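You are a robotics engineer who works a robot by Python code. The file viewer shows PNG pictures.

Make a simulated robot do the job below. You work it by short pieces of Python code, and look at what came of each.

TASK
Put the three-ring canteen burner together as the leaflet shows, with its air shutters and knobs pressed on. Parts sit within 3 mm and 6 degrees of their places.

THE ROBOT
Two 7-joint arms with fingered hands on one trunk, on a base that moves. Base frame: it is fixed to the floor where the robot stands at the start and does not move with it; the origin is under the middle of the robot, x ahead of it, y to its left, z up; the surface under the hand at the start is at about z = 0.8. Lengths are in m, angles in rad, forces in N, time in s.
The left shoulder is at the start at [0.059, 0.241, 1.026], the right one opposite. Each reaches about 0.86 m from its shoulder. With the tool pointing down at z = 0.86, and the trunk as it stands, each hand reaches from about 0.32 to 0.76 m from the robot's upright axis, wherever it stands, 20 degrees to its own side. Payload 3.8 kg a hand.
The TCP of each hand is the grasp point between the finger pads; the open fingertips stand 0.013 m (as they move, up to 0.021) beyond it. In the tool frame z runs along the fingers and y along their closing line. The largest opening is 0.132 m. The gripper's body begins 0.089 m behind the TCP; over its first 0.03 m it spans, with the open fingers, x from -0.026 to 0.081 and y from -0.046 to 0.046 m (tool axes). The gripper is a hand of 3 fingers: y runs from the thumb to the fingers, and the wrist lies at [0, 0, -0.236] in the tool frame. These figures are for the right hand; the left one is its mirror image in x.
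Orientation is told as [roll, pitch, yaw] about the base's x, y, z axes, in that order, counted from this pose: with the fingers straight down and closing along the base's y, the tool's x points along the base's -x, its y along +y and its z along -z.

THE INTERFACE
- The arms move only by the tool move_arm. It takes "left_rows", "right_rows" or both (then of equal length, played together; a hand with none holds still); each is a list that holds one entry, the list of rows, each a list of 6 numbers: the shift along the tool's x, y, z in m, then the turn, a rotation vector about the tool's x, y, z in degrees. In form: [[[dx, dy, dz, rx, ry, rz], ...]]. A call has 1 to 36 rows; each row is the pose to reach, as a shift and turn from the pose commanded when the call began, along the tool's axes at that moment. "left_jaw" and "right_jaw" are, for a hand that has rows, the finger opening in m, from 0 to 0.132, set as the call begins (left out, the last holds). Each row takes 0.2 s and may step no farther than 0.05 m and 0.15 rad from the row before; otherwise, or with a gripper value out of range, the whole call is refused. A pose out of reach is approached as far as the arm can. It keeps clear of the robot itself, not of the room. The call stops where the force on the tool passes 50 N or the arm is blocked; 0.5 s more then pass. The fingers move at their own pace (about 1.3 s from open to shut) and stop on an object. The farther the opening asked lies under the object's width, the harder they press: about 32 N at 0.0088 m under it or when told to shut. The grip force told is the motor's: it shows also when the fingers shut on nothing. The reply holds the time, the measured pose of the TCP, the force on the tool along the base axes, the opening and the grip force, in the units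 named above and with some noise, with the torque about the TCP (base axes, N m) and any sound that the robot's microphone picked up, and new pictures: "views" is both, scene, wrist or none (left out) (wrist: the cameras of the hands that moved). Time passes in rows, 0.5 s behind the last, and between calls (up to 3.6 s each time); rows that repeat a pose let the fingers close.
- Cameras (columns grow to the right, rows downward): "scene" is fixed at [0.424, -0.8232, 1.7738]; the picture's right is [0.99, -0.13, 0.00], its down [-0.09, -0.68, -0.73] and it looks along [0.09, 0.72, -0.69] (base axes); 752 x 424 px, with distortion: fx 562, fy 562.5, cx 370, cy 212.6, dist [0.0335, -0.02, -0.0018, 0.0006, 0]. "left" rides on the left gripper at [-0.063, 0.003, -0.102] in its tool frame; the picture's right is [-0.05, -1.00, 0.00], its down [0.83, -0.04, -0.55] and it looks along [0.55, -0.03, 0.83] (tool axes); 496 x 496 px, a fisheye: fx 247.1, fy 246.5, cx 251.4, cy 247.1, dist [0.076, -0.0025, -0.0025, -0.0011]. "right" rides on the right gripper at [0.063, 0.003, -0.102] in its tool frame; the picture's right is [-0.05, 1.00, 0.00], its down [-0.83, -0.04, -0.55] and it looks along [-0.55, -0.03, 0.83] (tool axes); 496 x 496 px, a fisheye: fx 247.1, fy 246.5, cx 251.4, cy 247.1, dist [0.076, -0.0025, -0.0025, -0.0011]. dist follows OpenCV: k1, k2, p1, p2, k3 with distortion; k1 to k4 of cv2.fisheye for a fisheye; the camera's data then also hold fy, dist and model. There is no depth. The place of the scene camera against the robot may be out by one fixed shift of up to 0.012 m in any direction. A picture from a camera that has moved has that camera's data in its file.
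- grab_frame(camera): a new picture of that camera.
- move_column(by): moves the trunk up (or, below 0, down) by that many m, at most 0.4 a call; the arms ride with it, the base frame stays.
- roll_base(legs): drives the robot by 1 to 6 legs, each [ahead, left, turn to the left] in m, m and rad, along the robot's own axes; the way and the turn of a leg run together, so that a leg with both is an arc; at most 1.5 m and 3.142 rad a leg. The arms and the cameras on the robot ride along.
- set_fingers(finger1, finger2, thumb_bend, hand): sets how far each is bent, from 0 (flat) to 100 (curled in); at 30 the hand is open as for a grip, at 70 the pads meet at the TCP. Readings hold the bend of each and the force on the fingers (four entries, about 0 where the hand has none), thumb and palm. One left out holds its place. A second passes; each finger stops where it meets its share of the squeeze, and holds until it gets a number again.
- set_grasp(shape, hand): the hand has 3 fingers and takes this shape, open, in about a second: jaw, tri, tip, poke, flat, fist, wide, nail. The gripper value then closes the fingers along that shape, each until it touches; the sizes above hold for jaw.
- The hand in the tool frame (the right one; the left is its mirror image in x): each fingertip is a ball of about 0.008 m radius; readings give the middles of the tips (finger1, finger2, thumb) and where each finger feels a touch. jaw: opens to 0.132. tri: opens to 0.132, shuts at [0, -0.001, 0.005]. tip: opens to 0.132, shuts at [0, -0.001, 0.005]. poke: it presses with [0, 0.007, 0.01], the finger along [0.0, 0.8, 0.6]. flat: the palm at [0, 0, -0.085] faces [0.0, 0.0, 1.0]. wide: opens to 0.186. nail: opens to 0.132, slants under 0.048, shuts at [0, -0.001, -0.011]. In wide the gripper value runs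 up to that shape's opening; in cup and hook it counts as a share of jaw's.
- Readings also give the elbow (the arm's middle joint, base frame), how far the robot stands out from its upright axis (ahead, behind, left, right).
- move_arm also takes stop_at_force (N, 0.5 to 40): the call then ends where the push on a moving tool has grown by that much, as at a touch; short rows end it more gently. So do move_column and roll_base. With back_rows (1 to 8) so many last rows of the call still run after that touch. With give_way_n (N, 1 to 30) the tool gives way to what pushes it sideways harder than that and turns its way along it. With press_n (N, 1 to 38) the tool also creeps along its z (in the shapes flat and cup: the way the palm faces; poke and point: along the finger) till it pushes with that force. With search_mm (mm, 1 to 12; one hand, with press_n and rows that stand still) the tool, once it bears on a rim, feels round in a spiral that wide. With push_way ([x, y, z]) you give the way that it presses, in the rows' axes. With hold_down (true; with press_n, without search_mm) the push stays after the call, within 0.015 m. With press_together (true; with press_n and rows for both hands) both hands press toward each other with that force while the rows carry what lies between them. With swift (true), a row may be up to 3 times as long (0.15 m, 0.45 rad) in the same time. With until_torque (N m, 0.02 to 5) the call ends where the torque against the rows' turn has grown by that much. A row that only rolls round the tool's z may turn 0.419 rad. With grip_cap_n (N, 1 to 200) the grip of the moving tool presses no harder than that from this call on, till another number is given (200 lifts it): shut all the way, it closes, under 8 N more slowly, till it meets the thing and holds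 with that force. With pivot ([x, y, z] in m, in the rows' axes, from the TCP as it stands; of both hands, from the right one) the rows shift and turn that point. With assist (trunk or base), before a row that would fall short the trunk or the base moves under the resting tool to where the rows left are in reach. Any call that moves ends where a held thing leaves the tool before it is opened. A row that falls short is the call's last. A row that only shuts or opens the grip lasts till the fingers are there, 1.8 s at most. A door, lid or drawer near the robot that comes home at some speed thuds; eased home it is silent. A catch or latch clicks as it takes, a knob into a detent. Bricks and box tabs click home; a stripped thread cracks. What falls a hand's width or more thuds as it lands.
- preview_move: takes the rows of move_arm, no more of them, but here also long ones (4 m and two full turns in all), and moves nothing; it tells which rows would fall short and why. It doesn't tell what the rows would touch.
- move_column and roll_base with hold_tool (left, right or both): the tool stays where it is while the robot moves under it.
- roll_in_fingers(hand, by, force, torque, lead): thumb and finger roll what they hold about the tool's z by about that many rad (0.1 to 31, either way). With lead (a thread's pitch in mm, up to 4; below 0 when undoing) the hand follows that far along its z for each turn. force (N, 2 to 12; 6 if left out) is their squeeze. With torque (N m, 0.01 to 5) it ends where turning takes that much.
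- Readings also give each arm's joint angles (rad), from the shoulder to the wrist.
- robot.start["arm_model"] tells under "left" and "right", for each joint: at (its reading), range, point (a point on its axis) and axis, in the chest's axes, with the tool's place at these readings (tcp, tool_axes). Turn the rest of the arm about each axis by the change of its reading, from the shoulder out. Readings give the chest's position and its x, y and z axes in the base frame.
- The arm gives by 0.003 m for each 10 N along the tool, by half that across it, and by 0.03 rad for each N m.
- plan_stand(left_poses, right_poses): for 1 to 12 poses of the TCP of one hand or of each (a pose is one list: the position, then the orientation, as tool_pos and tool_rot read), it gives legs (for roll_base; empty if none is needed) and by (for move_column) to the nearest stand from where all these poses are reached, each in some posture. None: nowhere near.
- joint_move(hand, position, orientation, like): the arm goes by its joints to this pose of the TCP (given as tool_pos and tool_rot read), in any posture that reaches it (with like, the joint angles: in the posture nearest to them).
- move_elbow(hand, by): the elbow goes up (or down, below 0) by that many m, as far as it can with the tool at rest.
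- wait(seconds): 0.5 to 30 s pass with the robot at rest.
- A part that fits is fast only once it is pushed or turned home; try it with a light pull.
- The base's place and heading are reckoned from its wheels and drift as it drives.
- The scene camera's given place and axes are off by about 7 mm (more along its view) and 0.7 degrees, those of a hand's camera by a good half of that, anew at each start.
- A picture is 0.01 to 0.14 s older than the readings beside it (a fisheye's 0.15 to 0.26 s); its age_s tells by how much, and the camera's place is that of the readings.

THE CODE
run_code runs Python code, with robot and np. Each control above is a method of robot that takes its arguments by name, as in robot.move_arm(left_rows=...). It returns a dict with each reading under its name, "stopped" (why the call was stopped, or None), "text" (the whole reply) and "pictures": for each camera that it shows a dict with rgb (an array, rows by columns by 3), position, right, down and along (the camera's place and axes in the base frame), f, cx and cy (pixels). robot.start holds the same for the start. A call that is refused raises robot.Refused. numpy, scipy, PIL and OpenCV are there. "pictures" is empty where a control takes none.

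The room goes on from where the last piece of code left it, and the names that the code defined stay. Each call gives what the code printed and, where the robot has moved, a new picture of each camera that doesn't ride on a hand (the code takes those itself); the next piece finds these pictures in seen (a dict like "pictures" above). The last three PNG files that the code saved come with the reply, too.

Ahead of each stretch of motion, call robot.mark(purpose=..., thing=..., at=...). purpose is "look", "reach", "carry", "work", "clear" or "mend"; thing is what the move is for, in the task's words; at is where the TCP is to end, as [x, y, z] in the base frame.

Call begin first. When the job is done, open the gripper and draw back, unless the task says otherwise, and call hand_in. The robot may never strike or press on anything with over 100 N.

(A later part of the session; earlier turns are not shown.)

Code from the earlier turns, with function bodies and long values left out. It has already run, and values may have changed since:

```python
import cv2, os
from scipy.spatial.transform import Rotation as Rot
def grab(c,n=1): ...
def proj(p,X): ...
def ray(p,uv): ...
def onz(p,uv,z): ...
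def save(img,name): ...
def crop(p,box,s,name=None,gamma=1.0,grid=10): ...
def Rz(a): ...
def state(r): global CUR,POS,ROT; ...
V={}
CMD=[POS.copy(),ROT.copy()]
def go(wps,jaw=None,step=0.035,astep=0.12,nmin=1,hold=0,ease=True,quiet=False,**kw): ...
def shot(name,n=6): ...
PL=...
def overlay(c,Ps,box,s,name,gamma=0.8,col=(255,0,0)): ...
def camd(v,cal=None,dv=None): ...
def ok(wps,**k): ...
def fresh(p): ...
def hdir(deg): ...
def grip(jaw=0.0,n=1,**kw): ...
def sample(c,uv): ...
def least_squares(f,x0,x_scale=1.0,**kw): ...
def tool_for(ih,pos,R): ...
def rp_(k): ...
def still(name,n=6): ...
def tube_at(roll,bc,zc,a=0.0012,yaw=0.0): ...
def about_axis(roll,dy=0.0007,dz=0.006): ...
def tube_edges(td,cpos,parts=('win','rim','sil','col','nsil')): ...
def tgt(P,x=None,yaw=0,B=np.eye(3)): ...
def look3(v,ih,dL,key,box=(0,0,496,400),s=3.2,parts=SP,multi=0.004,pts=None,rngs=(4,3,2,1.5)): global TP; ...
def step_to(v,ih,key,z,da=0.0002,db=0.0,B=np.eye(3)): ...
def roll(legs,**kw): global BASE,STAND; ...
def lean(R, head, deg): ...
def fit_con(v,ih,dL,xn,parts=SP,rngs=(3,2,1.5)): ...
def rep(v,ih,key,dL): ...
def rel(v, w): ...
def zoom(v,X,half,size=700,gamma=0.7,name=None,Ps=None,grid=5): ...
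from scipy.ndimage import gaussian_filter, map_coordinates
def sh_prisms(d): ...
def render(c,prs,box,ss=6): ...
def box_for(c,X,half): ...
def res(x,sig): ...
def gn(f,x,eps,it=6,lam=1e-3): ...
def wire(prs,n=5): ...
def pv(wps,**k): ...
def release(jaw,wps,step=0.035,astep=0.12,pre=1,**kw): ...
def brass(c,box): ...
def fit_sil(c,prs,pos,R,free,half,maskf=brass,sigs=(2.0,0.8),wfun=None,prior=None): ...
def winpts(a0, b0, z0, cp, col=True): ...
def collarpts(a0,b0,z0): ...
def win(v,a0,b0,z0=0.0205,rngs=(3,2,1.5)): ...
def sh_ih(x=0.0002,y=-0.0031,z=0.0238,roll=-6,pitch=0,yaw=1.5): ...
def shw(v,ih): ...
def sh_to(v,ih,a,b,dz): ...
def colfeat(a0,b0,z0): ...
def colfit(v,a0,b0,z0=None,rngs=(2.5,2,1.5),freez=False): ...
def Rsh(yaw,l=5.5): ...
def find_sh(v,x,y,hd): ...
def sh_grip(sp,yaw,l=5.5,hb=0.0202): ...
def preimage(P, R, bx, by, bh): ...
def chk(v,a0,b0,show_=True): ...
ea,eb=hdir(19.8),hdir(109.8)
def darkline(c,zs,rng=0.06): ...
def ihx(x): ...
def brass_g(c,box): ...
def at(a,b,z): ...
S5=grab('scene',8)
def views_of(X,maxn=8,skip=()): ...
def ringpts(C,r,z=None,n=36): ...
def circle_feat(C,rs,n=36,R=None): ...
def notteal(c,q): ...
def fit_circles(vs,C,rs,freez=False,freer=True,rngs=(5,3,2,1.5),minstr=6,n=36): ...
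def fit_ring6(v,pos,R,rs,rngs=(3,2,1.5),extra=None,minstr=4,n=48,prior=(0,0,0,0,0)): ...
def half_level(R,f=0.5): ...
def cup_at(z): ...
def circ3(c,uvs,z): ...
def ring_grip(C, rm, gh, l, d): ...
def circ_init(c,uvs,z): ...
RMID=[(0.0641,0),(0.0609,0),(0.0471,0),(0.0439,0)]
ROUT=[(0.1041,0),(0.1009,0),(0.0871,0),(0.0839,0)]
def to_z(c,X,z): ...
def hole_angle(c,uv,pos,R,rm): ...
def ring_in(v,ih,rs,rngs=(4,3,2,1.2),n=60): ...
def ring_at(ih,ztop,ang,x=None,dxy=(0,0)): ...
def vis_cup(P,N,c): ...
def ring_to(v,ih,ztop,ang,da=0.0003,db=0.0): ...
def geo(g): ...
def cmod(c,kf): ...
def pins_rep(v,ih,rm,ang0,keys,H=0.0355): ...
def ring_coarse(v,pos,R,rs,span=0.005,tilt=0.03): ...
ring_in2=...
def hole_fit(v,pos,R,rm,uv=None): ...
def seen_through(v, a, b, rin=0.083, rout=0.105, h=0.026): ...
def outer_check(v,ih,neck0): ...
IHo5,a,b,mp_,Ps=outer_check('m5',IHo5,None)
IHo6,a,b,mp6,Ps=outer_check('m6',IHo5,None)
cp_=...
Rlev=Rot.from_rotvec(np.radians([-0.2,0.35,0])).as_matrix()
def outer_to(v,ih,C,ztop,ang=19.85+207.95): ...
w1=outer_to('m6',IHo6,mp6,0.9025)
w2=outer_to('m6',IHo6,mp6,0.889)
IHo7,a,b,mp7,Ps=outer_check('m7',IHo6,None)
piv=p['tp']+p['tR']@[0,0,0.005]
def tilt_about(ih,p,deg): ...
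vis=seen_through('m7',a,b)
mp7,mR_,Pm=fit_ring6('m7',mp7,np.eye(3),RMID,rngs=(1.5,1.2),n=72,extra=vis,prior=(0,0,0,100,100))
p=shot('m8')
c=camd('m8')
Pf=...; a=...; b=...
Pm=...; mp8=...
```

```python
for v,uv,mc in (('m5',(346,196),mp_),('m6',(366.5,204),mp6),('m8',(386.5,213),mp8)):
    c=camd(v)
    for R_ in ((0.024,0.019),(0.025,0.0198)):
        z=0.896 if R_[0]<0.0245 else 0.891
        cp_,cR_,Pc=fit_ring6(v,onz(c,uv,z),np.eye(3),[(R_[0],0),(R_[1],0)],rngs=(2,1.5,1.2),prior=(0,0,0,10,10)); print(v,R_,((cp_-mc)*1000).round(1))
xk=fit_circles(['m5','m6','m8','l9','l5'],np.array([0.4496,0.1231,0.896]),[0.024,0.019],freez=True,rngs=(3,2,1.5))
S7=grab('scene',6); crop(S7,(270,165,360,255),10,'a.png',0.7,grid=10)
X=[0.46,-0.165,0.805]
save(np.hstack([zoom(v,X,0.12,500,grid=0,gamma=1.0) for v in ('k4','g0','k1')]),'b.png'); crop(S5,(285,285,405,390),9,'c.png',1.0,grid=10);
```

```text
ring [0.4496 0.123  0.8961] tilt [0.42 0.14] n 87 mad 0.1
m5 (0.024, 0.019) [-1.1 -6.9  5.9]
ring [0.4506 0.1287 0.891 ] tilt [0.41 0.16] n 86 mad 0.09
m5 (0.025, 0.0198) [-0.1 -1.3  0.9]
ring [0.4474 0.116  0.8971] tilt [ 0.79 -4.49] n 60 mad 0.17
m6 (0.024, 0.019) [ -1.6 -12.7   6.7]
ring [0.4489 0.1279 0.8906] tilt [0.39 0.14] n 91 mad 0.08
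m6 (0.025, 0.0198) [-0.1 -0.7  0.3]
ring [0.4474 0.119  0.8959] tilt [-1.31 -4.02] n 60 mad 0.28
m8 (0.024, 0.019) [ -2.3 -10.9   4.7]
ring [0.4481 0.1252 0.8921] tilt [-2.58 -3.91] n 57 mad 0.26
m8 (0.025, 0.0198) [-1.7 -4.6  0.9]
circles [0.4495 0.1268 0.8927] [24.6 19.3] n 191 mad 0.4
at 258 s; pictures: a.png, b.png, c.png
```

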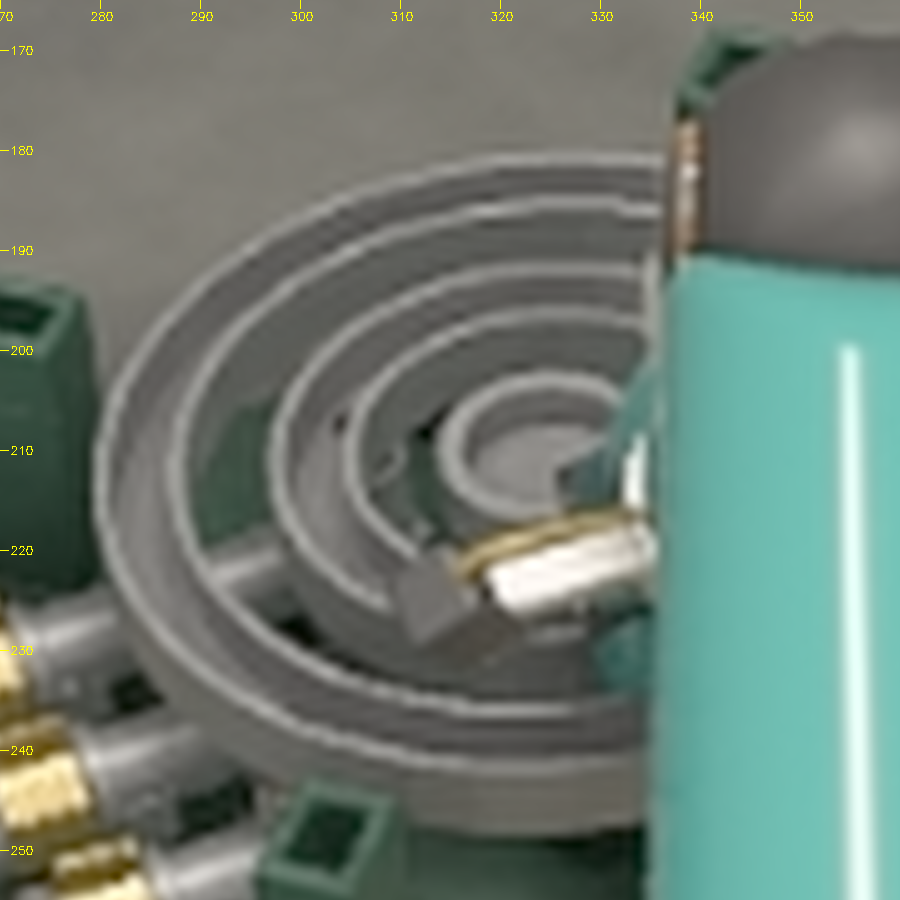

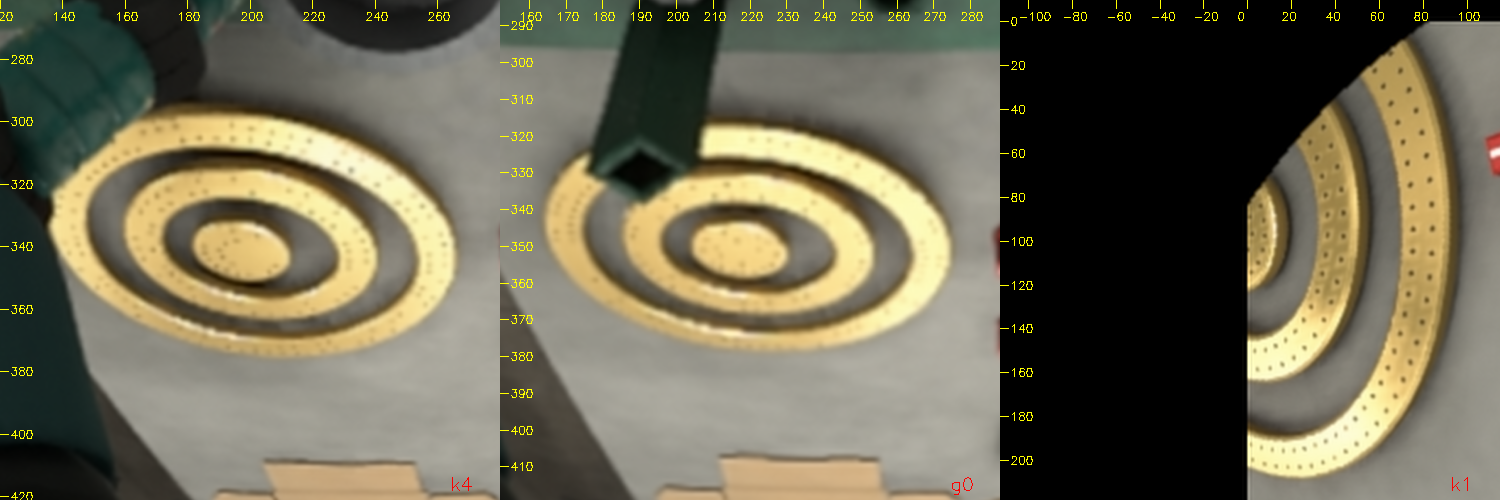

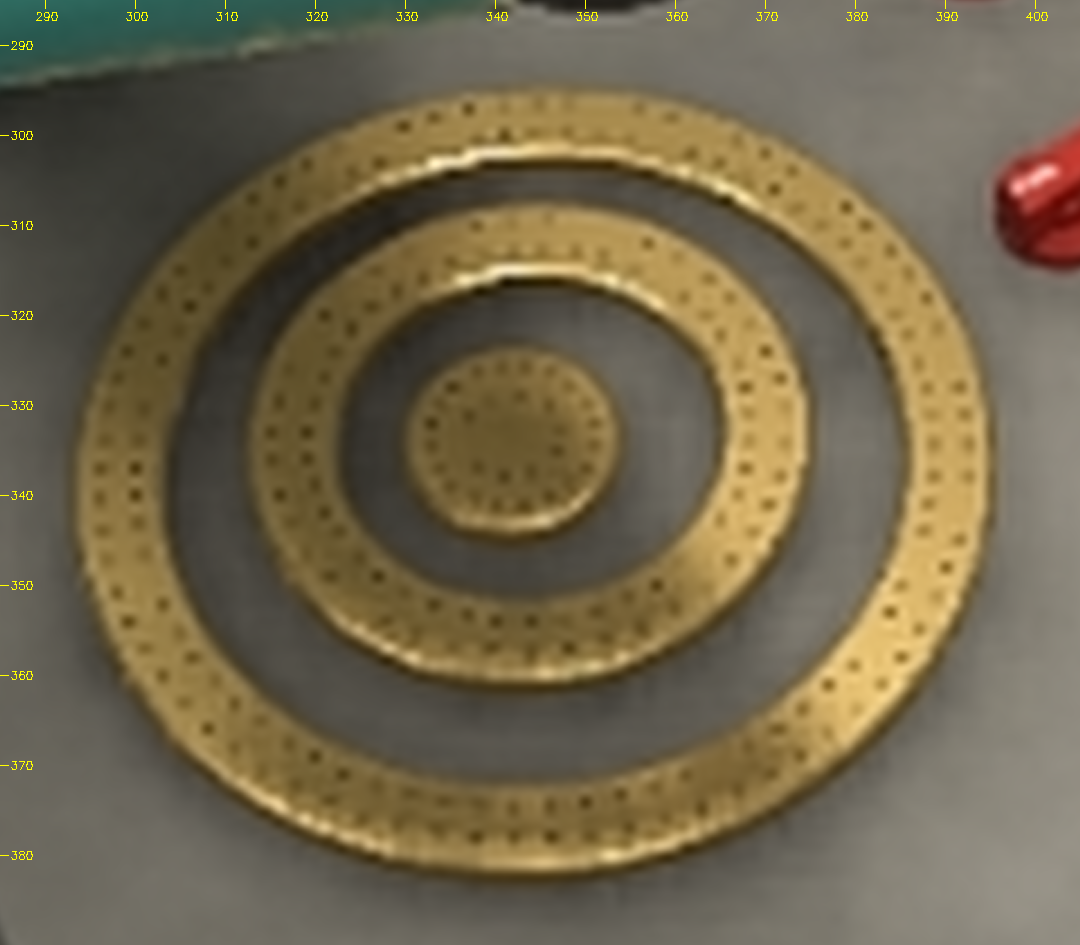

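```python
for c,pts in ((S5,dict(oo=[(345,295),(293.3,338),(395.5,336),(343,381.3)],oi=[(346,302),(303,338),(386,336),(343,372.3)],mo=[(345,307.5),(312.7,334),(375,333),(343,360.3)],mi=[(344,315),(322.5,334),(365.8,333),(343,351.7)],d=[(342,323.5),(330,334),(353.8,333),(341,343.7)])),):
    for k,u in pts.items(): print(k,circ3(c,u,0.812))
def capcirc(v,z,C0,r):
    c=camd(v); best=[]
    m,_=brass(c,(0,0,496,496)); m=gaussian_filter(m,1.0); a=np.arange(90)*2*np.pi/90; d=np.c_[np.cos(a),np.sin(a),0*a]
    def sc(y):
        t=0
        for rr,s in r:
            U0=proj(c,np.r_[y,z]+d*(rr-0.003*s)); U1=proj(c,np.r_[y,z]+d*(rr+0.003*s))
            t+=np.sum(map_coordinates(m,[U0[:,1],U0[:,0]],order=1)-map_coordinates(m,[U1[:,1],U1[:,0]],order=1))
        return -t
    G=[(sc(C0+np.array([dx,dy])),dx,dy) for dx in np.arange(-0.016,0.0161,0.001) for dy in np.arange(-0.016,0.0161,0.001)]
    _,dx,dy=min(G); return (C0+[dx,dy]).round(4)
for v in ('k4','m5','k1','l5'):
    print(v,[capcirc(v,0.811,np.array([0.465,-0.163]),r) for r in ([(0.104,1),(0.084,-1)],[(0.064,1),(0.044,-1)],[(0.025,1)])])
crop(V['m8'],(0,0,200,300),4,'a.png',0.8,grid=20); crop(V['k2'],(0,0,140,260),4.5,'b.png',0.8,grid=20);
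```

```text
oo (array([ 0.4562, -0.1658]), np.float64(0.1028))
oi (array([ 0.4563, -0.1658]), np.float64(0.0837))
mo (array([ 0.4555, -0.1598]), np.float64(0.0633))
mi (array([ 0.4561, -0.1599]), np.float64(0.044))
d (array([ 0.4514, -0.1608]), np.float64(0.0242))
k4 [array([ 0.456, -0.154]), array([ 0.459, -0.159]), array([ 0.455, -0.148])]
m5 [array([ 0.459, -0.163]), array([ 0.46 , -0.156]), array([ 0.452, -0.149])]
k1 [array([ 0.463, -0.159]), array([ 0.467, -0.152]), array([ 0.466, -0.155])]
l5 [array([ 0.456, -0.163]), array([ 0.455, -0.153]), array([ 0.452, -0.151])]
at 258 s; pictures: a.png, b.png
```

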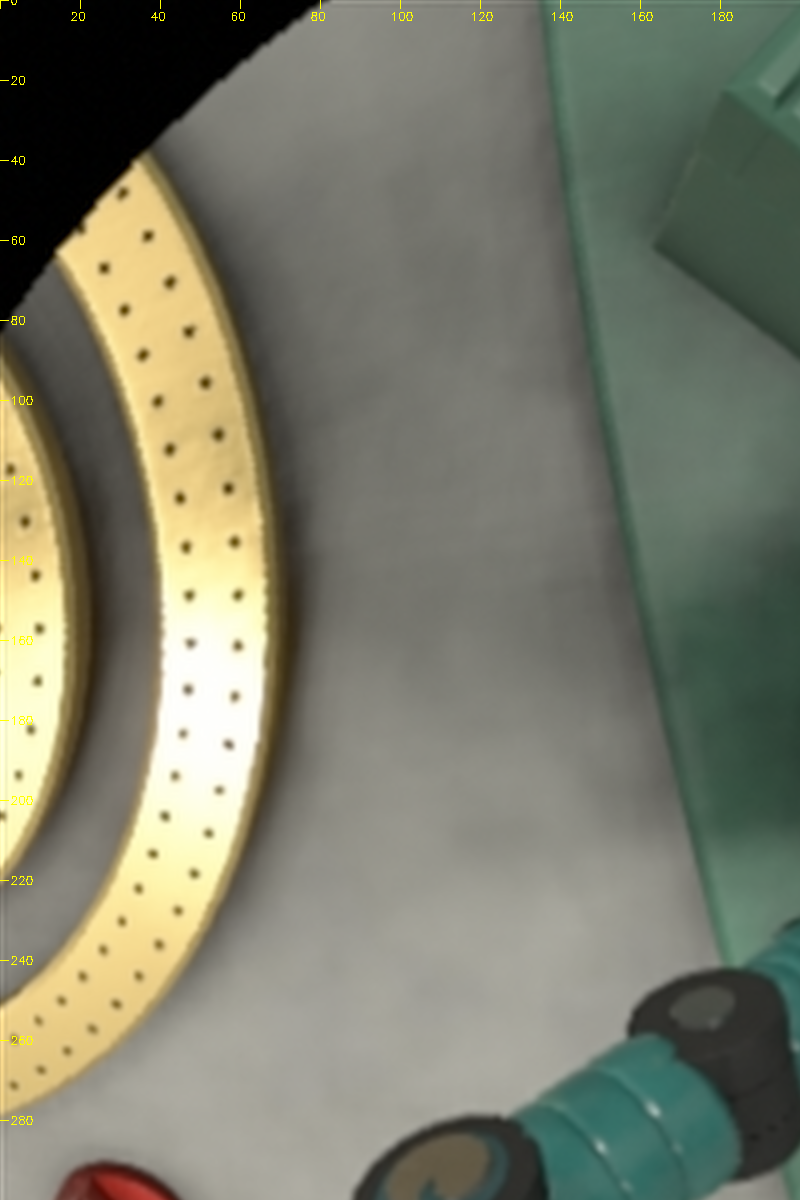

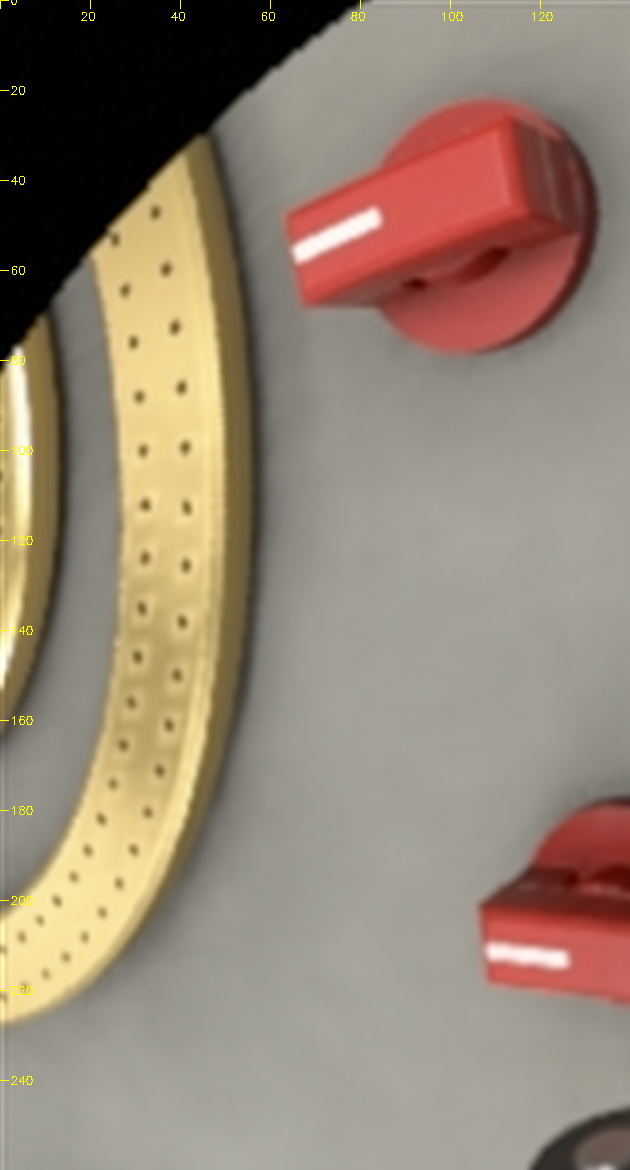

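```python
import inspect
S8=grab('scene',4)
crop(S8,(230,90,600,340),3,'s.png',0.8,20);
```

```text
at 258 s; pictures: s.png
```

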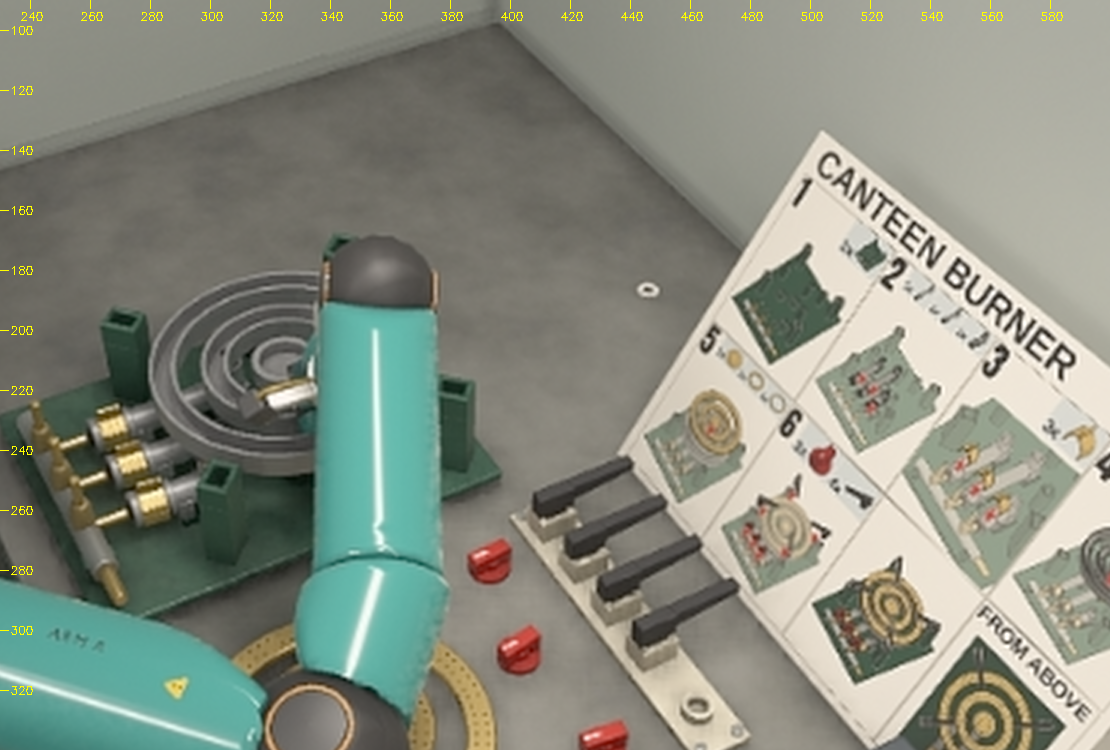

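```python
Cc=np.array([0.459,-0.158,0.811])
print(views_of(Cc,12))
for n in ['S0','S1','S2','S3','S4','S5','S6','S7']:
    if n in globals(): print(n, proj(globals()[n],Cc) if 'model' in globals()[n] else None)
vs=[v for d,v in views_of(Cc,6)]
ims=[zoom(v,Cc,0.125,480) for v in vs]
while len(ims)<6: ims.append(ims[0]*0)
save(np.vstack([np.hstack(ims[:3]),np.hstack(ims[3:6])]),'a.png')
o=[crop(globals()[n],(270,280,420,380),5,None,0.9,20) for n in ['S0','S5']]
save(np.hstack(o),'b.png')
```

```text
[(np.float64(0.29676374703932307), 'i10'), (np.float64(0.29991569671740886), 'i11'), (np.float64(0.30495534503947097), 'i9'), (np.float64(0.30982723150429203), 'i8'), (np.float64(0.31893625772908313), 'i4'), (np.float64(0.3331285479812788), 'e4'), (np.float64(0.33628700204966305), 'e3'), (np.float64(0.3463398555060131), 'e2'), (np.float64(0.3477951143604066), 'd12'), (np.float64(0.3479992247082196), 'd11'), (np.float64(0.35859725690217736), 'e5'), (np.float64(0.3638021307539948), 'd0')]
S0 [345.49618742 332.18575563]
S1 [345.49618742 332.18575563]
S2 [345.49148722 332.14464074]
S3 [345.49618742 332.18575563]
S4 [345.49148722 332.14464074]
S5 [345.54514201 332.1804742 ]
S6 [345.54514201 332.1804742 ]
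S7 [345.54514201 332.1804742 ]
at 258 s; pictures: a.png, b.png
```

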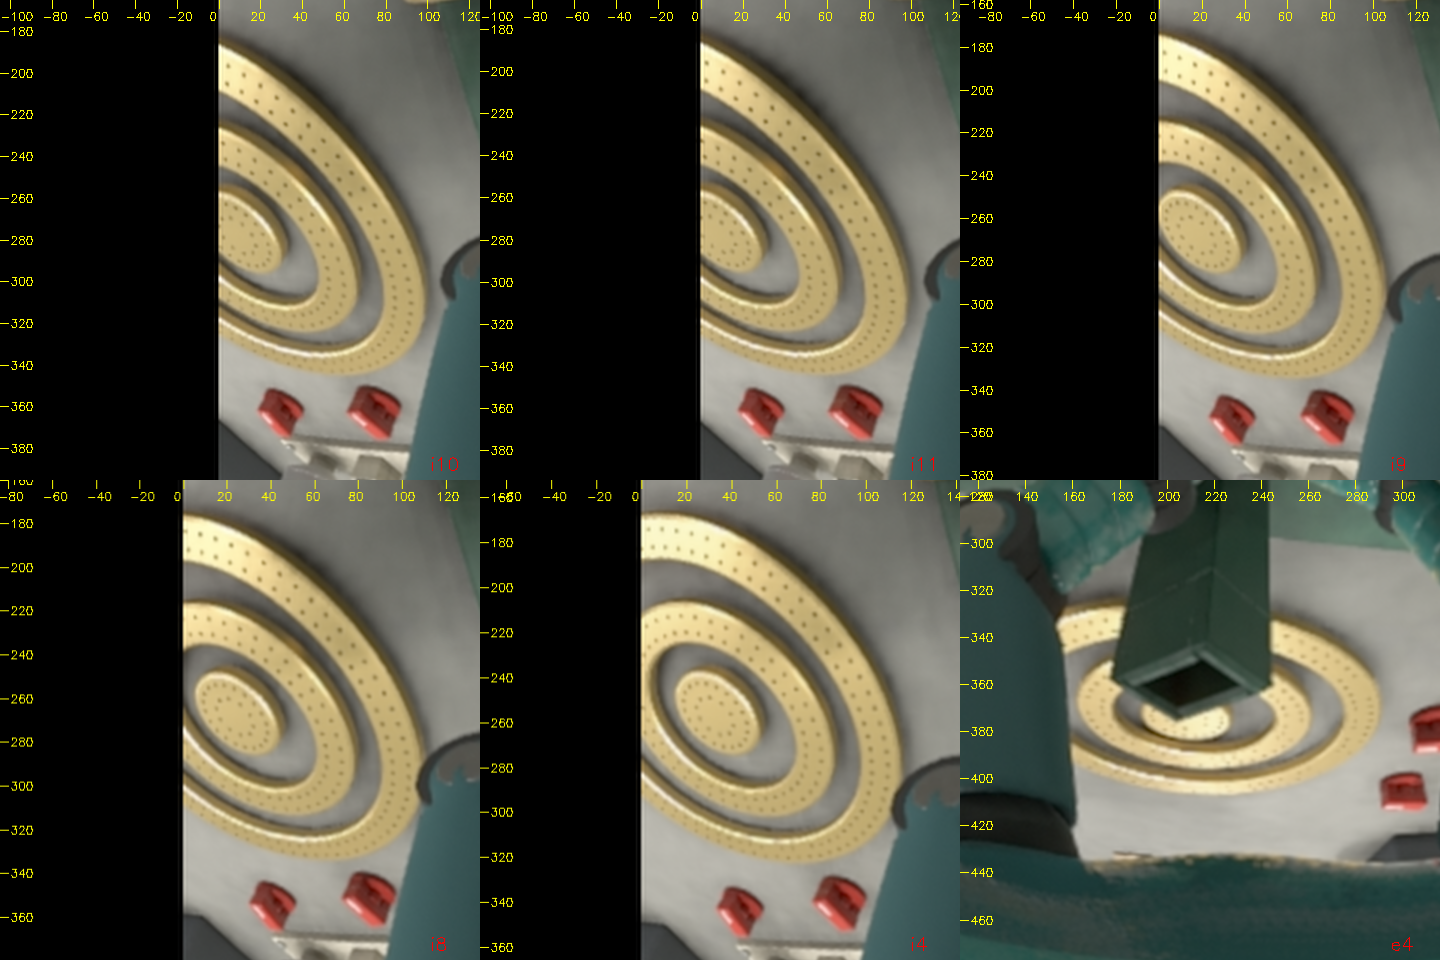

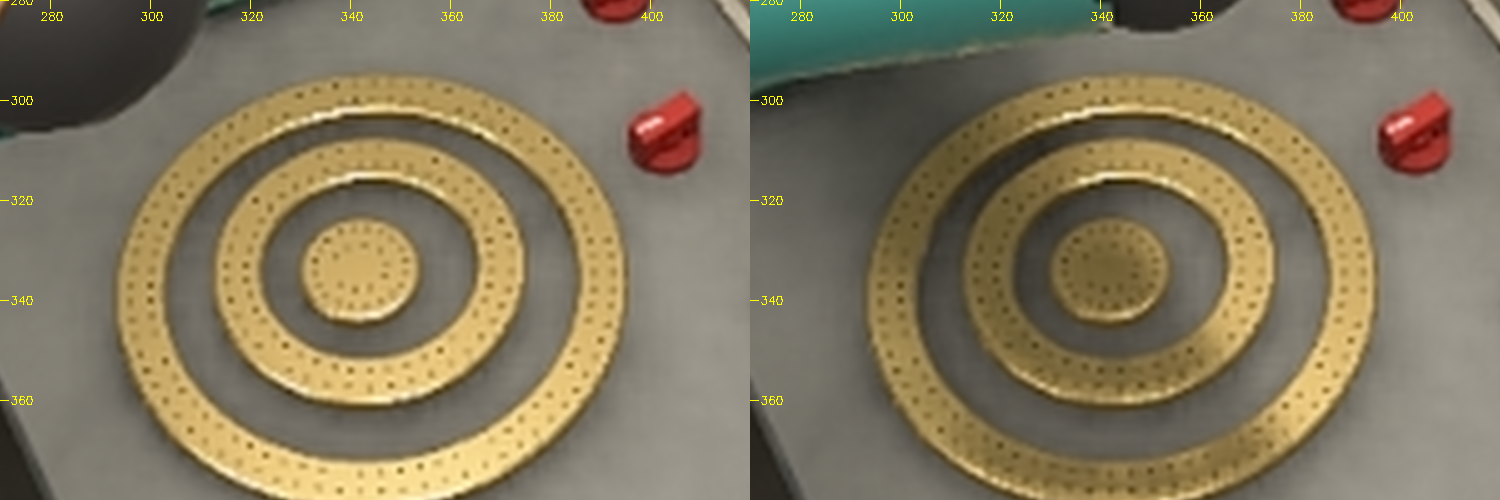

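```python
fresh(V['m8'])
p0,R0=CMD[0].copy(),CMD[1].copy()
R1=Rsh(5,2)
w=[(p0+0.0012*eb+[0,0,0.003],R0),(p0+0.0012*eb+[0,0,0.03],R0),(np.array([0.476,0.01,0.932]),Rsh(17,5)),(np.array([0.463,-0.09,0.915]),Rsh(10,3)),(np.array([0.455,-0.156,0.865]),R1)]
if ok(w):
    robot.mark(purpose='reach',thing='small brass cap',at=[0.455,-0.156,0.815])
    go(w)
    p=still('n1'); save(cv2.resize(p['rgb'],None,fx=2,fy=2,interpolation=cv2.INTER_CUBIC).clip(0,255).astype(np.uint8),'a.png')
```

```text
t 260.1 stop None pos [ 0.4532 -0.1559  0.8659] rpy [1.8 0.2 4.9] F [-0.4, 0.1, -0.1] M [0.0, -0.02, 0.01] w 0.025 g 0.0 q [1.555, 1.834, -0.881, 2.32, 1.847, -1.468, -0.408] elb [0.3327, -0.4361, 1.1126]
  > right joints allow a turn about the tool's z of: [3.316, -2.618]
  err mm [-1.8  0.1  0.9] deg [-0.18  0.16 -0.07]
F [0.3, -0.4, -0.1] M [-0.01, -0.02, 0.05] w 0.025 g 0.1
n1 tool [ 0.4529 -0.1572  0.8658] [1.8  0.16 4.89] sd [0. 0. 0.]
at 261 s; pictures: scene, a.png
```

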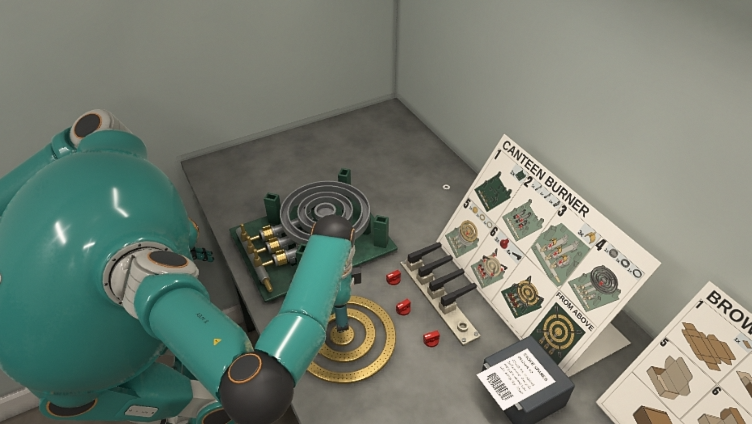

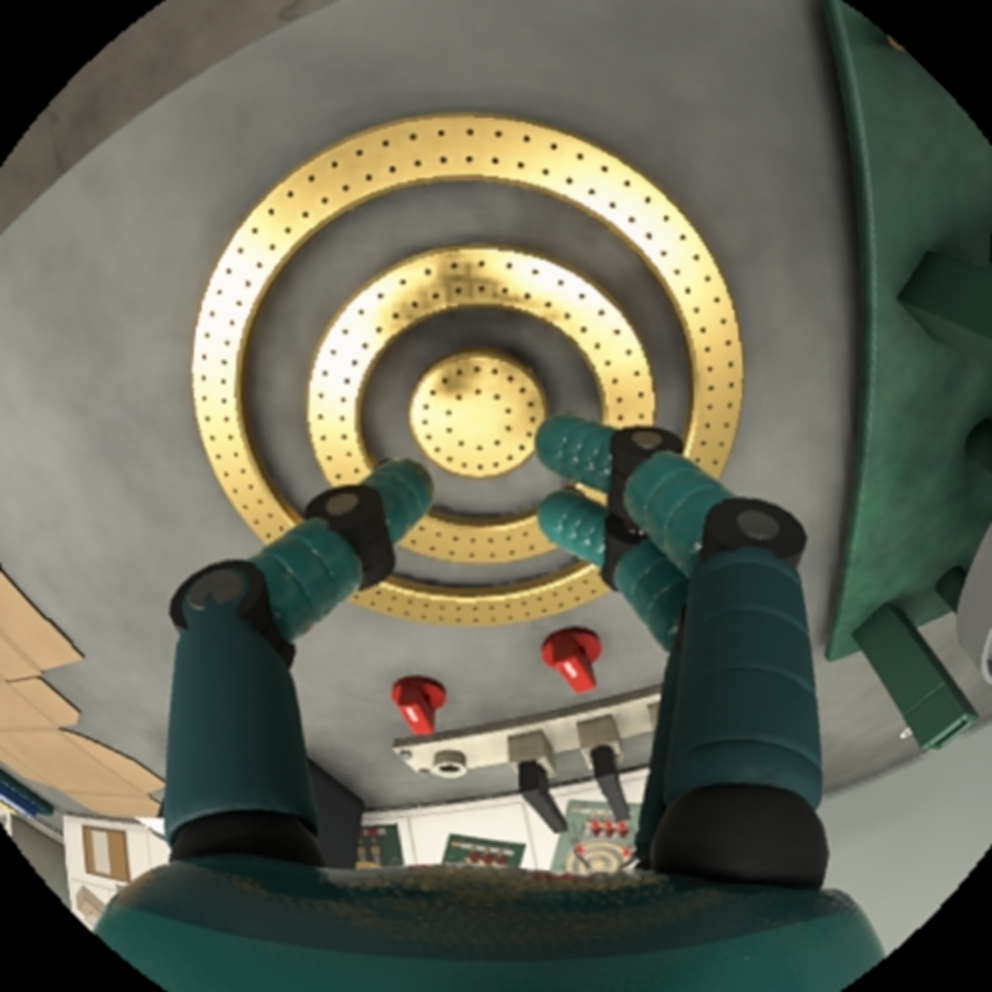

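```python
S9=grab('scene',4)
crop(V['n1'],(90,50,380,320),4,'a.png',1.0,20)
crop(V['n1'],(170,220,310,320),9,'b.png',1.0,10)
crop(S9,(520,290,620,390),9,'c.png',1.0,10)
```

```text
at 261 s; pictures: a.png, b.png, c.png
```

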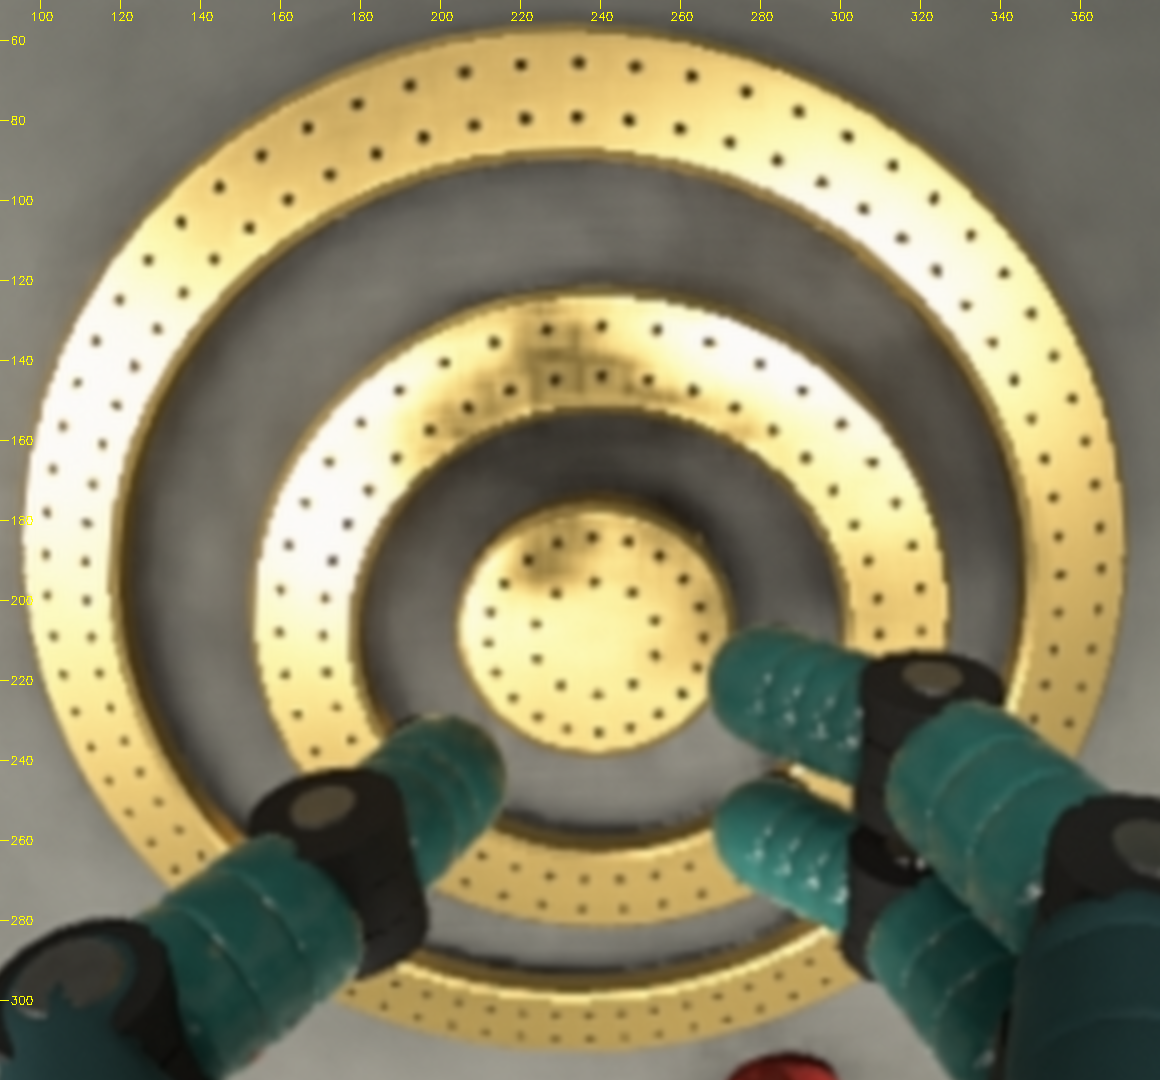

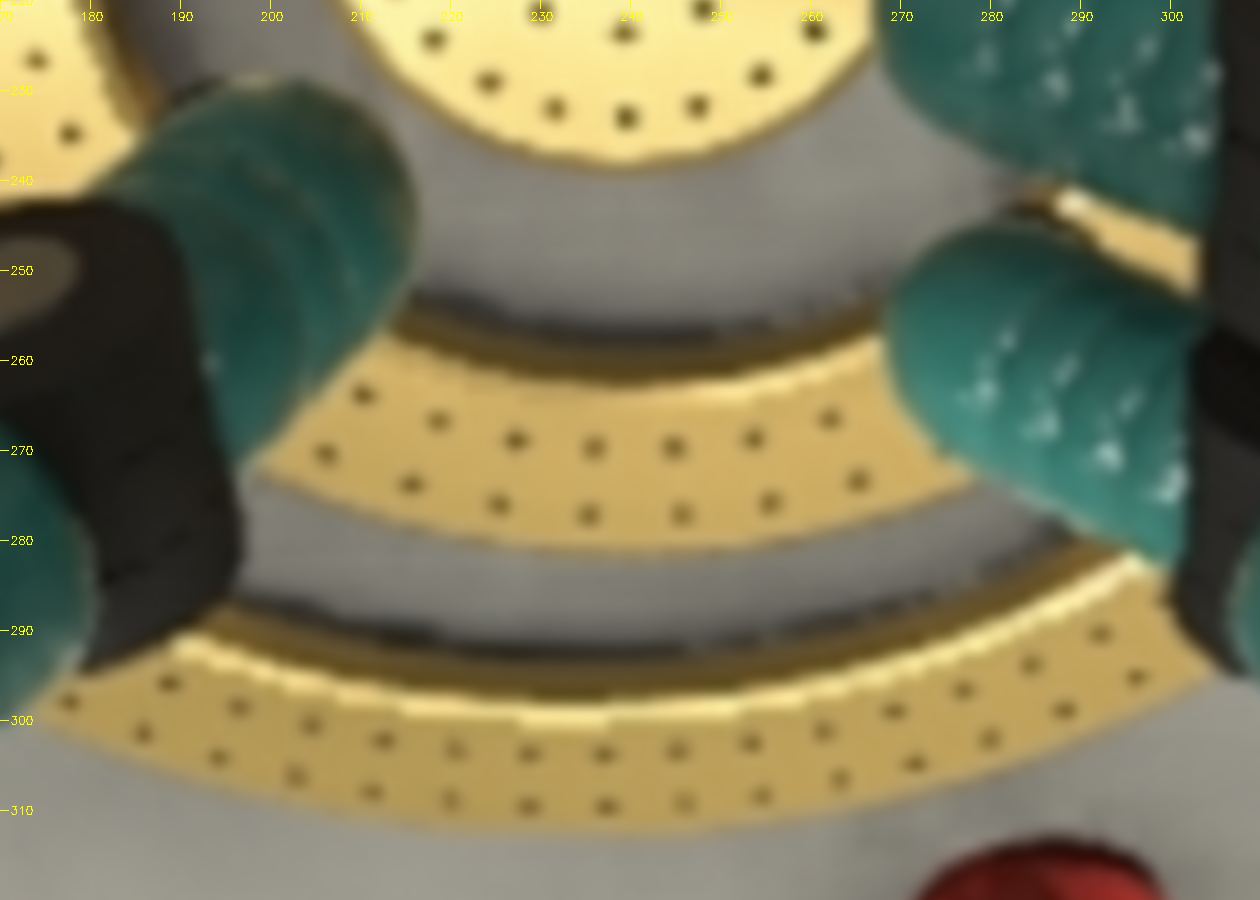

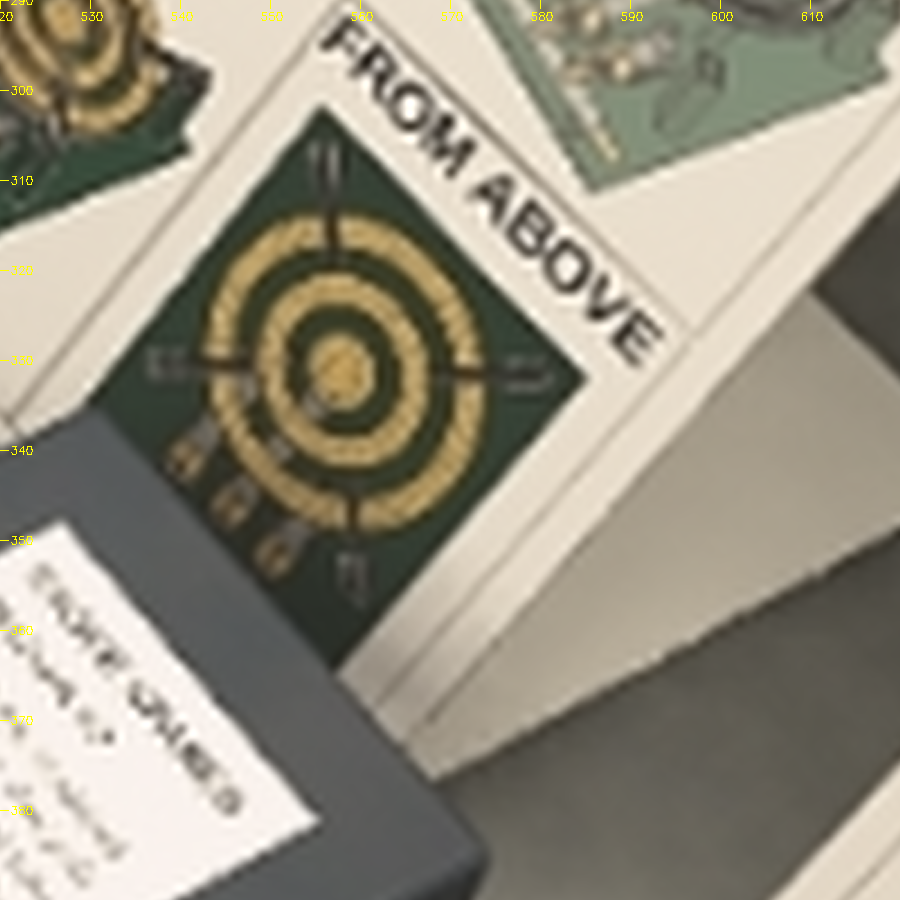

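```python
from scipy.ndimage import gaussian_filter, maximum_filter, grey_closing, median_filter
def dots(v,thr=0.035,s1=0.7,s2=2.0):
    im=V[v]['rgb']; g=np.log(im[...,0]*0.5+im[...,1]*0.5+10)
    d=gaussian_filter(g,s2)-gaussian_filter(g,s1)
    bg=np.stack([grey_closing(im[...,k],size=(7,7)) for k in range(3)],-1)
    mn=np.stack([-maximum_filter(-bg[...,k],size=5) for k in range(3)],-1)
    br=((bg[...,0]>bg[...,2]*1.25)|(bg[...,0]>225))&(bg[...,0]>90)&(bg[...,1]>0.65*bg[...,0])
    br=cv2.erode(br.astype(np.uint8),np.ones((5,5),np.uint8))>0
    m=(d==maximum_filter(d,size=5))&(d>thr)&br
    out=[]
    for y,x in zip(*np.nonzero(m)):
        if not(2<x<493 and 2<y<493): continue
        H=np.array([[d[y,x+1]-2*d[y,x]+d[y,x-1],(d[y+1,x+1]-d[y+1,x-1]-d[y-1,x+1]+d[y-1,x-1])/4],[0,d[y+1,x]-2*d[y,x]+d[y-1,x]]]); H[1,0]=H[0,1]
        e=np.linalg.eigvalsh(H)
        if e[1]>=0 or e[0]/e[1]>4: continue
        o=-np.linalg.solve(H,[(d[y,x+1]-d[y,x-1])/2,(d[y+1,x]-d[y-1,x])/2])
        if abs(o).max()<1: out.append([x+o[0],y+o[1]])
    return np.array(out)
D1=dots('n1'); c=camd('n1'); print(len(D1))
for z in [0.808,0.812]:
    Q=onz(c,D1,z)
    for nm,C0,(lo,hi) in [('disc',(0.455,-0.156),(0,0.028)),('mid',(0.459,-0.156),(0.042,0.066)),('out',(0.459,-0.162),(0.082,0.106))]:
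        r=np.linalg.norm(Q[:,:2]-C0,axis=1); k=(r>lo)&(r<hi)
        best=None
        rr={'disc':[0.011,0.019],'mid':[0.0495,0.0585],'out':[0.0895,0.0985]}[nm]
        for dx in np.arange(-0.006,0.0061,0.002):
          for dy in np.arange(-0.006,0.0061,0.002):
            f=lambda x:(lambda r:np.where(abs(r-x[2])<abs(r-x[3]),r-x[2],r-x[3]))(np.linalg.norm(Q[k,:2]-x[:2],axis=1))*1000
            s=least_squares(f,[C0[0]+dx,C0[1]+dy,*rr],loss='cauchy',f_scale=0.3,x_scale=0.001)
            if best is None or s.cost<best.cost: best=s
        print(z,nm,best.x.round(4),k.sum(),np.median(abs(best.fun)).round(3))
o=crop(V['n1'],(90,50,380,320),4,None,1.0,20)
for u in (D1-[90,50])*4: cv2.circle(o,(int(u[0]),int(u[1])),8,(255,0,0),1)
save(o,'a.png')
```

```text
238
0.808 disc [ 0.4585 -0.1604  0.0113  0.0194] 32 0.064
0.808 mid [ 0.4625 -0.1594  0.051   0.0592] 75 0.113
0.808 out [ 0.4629 -0.1651  0.0918  0.1   ] 124 0.148
0.812 disc [ 0.4567 -0.1603  0.011   0.0189] 32 0.063
0.812 mid [ 0.4606 -0.1594  0.0498  0.0577] 75 0.111
0.812 out [ 0.4609 -0.165   0.0896  0.0975] 124 0.144
at 261 s; pictures: a.png
```

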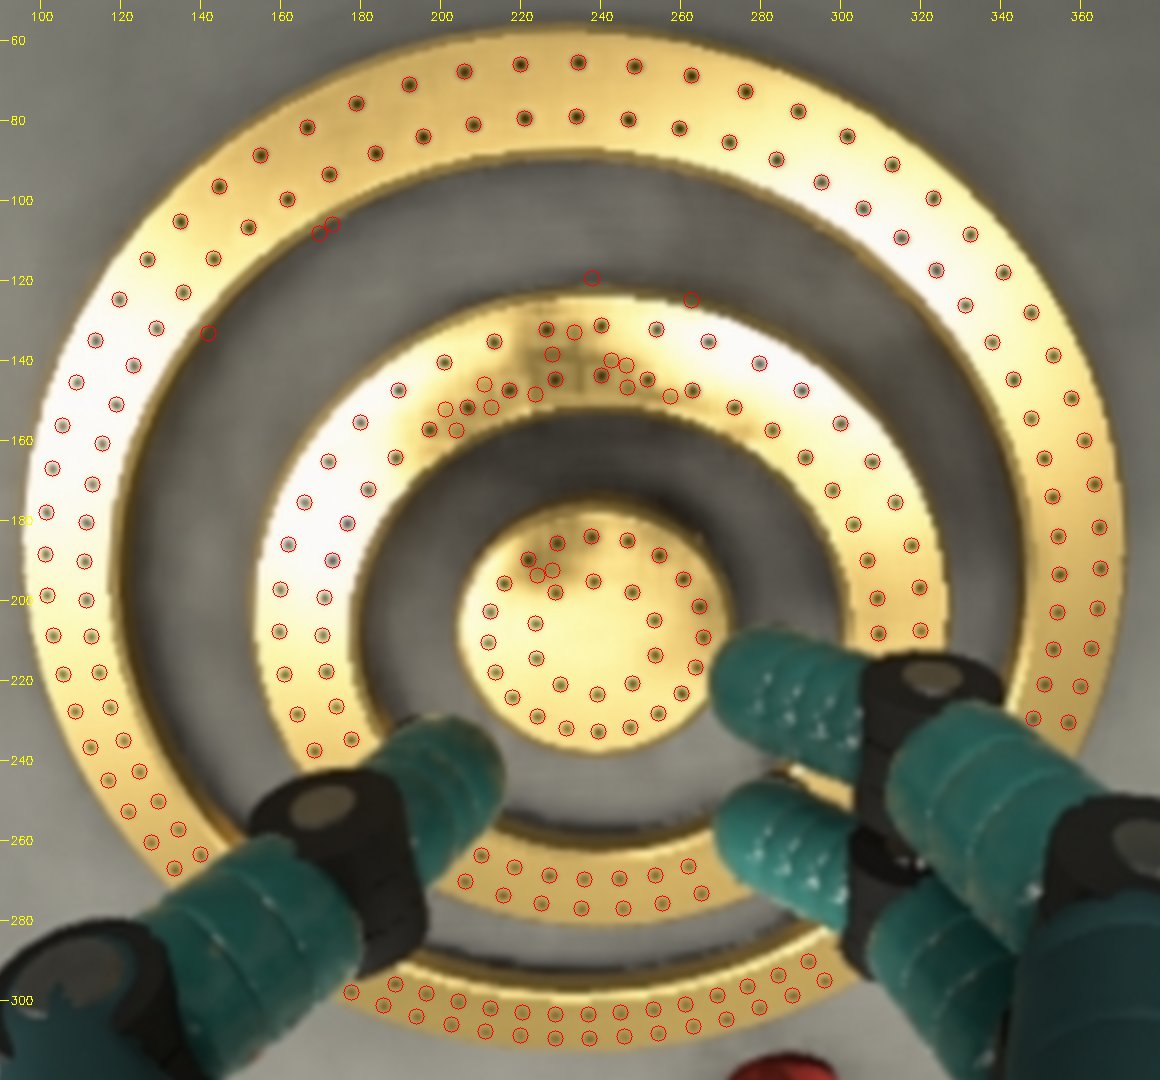

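```python
CAPR={'disc':(0.011,0.019),'mid':(0.050,0.058),'out':(0.090,0.098)}
def fit_cap(v,nm,pos,R=np.eye(3),tilt=False,D=None,gate=0.004,prior=0.0,span=0.004):
    c=camd(v); D=dots(v) if D is None else D; rr=np.array(CAPR[nm]); rays=ray(c,D)
    def loc(x):
        R_=Rot.from_rotvec([x[3],x[4],0]).as_matrix()@R; n=R_[:,2]; t=((x[:3]-c['position'])@n)/(rays@n)
        Q=(c['position']+rays*t[:,None]-x[:3])@R_; return np.hypot(Q[:,0],Q[:,1]),Q,R_
    def res(x,k):
        r=loc(x)[0][k]; e=r[:,None]-rr; e=e[np.arange(len(r)),abs(e).argmin(1)]
        return np.r_[e*1000,x[3:]*(prior if tilt else 1e5)]
    x0=np.r_[pos,0,0]; r=loc(x0)[0]; k=(r>rr[0]-gate-span)&(r<rr[1]+gate+span); best=None
    rg=np.random.default_rng(0)
    for i in range(25):
        xs=x0+(np.r_[rg.uniform(-span,span,3),rg.uniform(-0.04,0.04,2)*tilt] if i else 0)
        s=least_squares(res,xs,args=(k,),loss='cauchy',f_scale=0.25,x_scale=[0.001]*3+[0.02]*2)
        if best is None or s.cost<best.cost: best=s
    r,Q,R_=loc(best.x); inl=abs(best.fun[:-2])<0.5
    print(v,nm,best.x[:3].round(4),'tilt',np.degrees(R_[:2,2]).round(2),'n',inl.sum(),'/',k.sum(),'mad',np.median(abs(best.fun[:-2][inl])).round(3))
    return best.x[:3],R_
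CAP={}
for nm,C0 in [('disc',(0.457,-0.160,0.811)),('mid',(0.461,-0.159,0.811)),('out',(0.461,-0.165,0.811))]:
    CAP[nm]=fit_cap('n1',nm,np.array(C0),D=D1)[0]; fit_cap('n1',nm,np.array(C0),D=D1,tilt=True)
c=camd('n1')
# edge profile at the far inner edges
for nm,r in [('out',0.084),('mid',0.044)]:
    C=CAP[nm]; d=C-c['position']; d[2]=0; d/=np.linalg.norm(d)
    for z in np.arange(0.813,0.800,-0.001):
        u=proj(c,np.r_[C[:2]+d[:2]*r,z]); print(nm,round(z,3),u.round(1),sample(c,u[None])[0].round(0))
for nm,rs in [('disc',np.arange(0.022,0.028,0.0005))]:
    C=CAP[nm]; d=C-c['position']; d[2]=0; d/=np.linalg.norm(d); e=np.array([-d[1],d[0],0])
    for r in rs:
        print(round(r,4),[sample(c,proj(c,C+q*r-[0,0,0.001])[None])[0].round(0) for q in (d,-e,e)])
```

```text
Traceback (most recent call last):
  File "code184", line 21, in <module>
    CAP[nm]=fit_cap('n1',nm,np.array(C0),D=D1)[0]; fit_cap('n1',nm,np.array(C0),D=D1,tilt=True)
            ~~~~~~~^^^^^^^^^^^^^^^^^^^^^^^^^^^
  File "code184", line 14, in fit_cap
    s=least_squares(res,xs,args=(k,),loss='cauchy',f_scale=0.25,x_scale=[0.001]*3+[0.02]*2)
  File "code35", line 6, in least_squares
    x0=np.array(x0,float); s=_ls(lambda d:f(x0+d*x_scale),np.zeros(len(x0)),diff_step=None,**kw)
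                             ~~~^^^^^^^^^^^^^^^^^^^^^^^^^^^^^^^^^^^^^^^^^^^^^^^^^^^^^^^^^^^^^^^^
TypeError: least_squares.<locals>.<lambda>() takes 1 positional argument but 2 were given
at 261 s; pictures: none, as the robot has not moved
```

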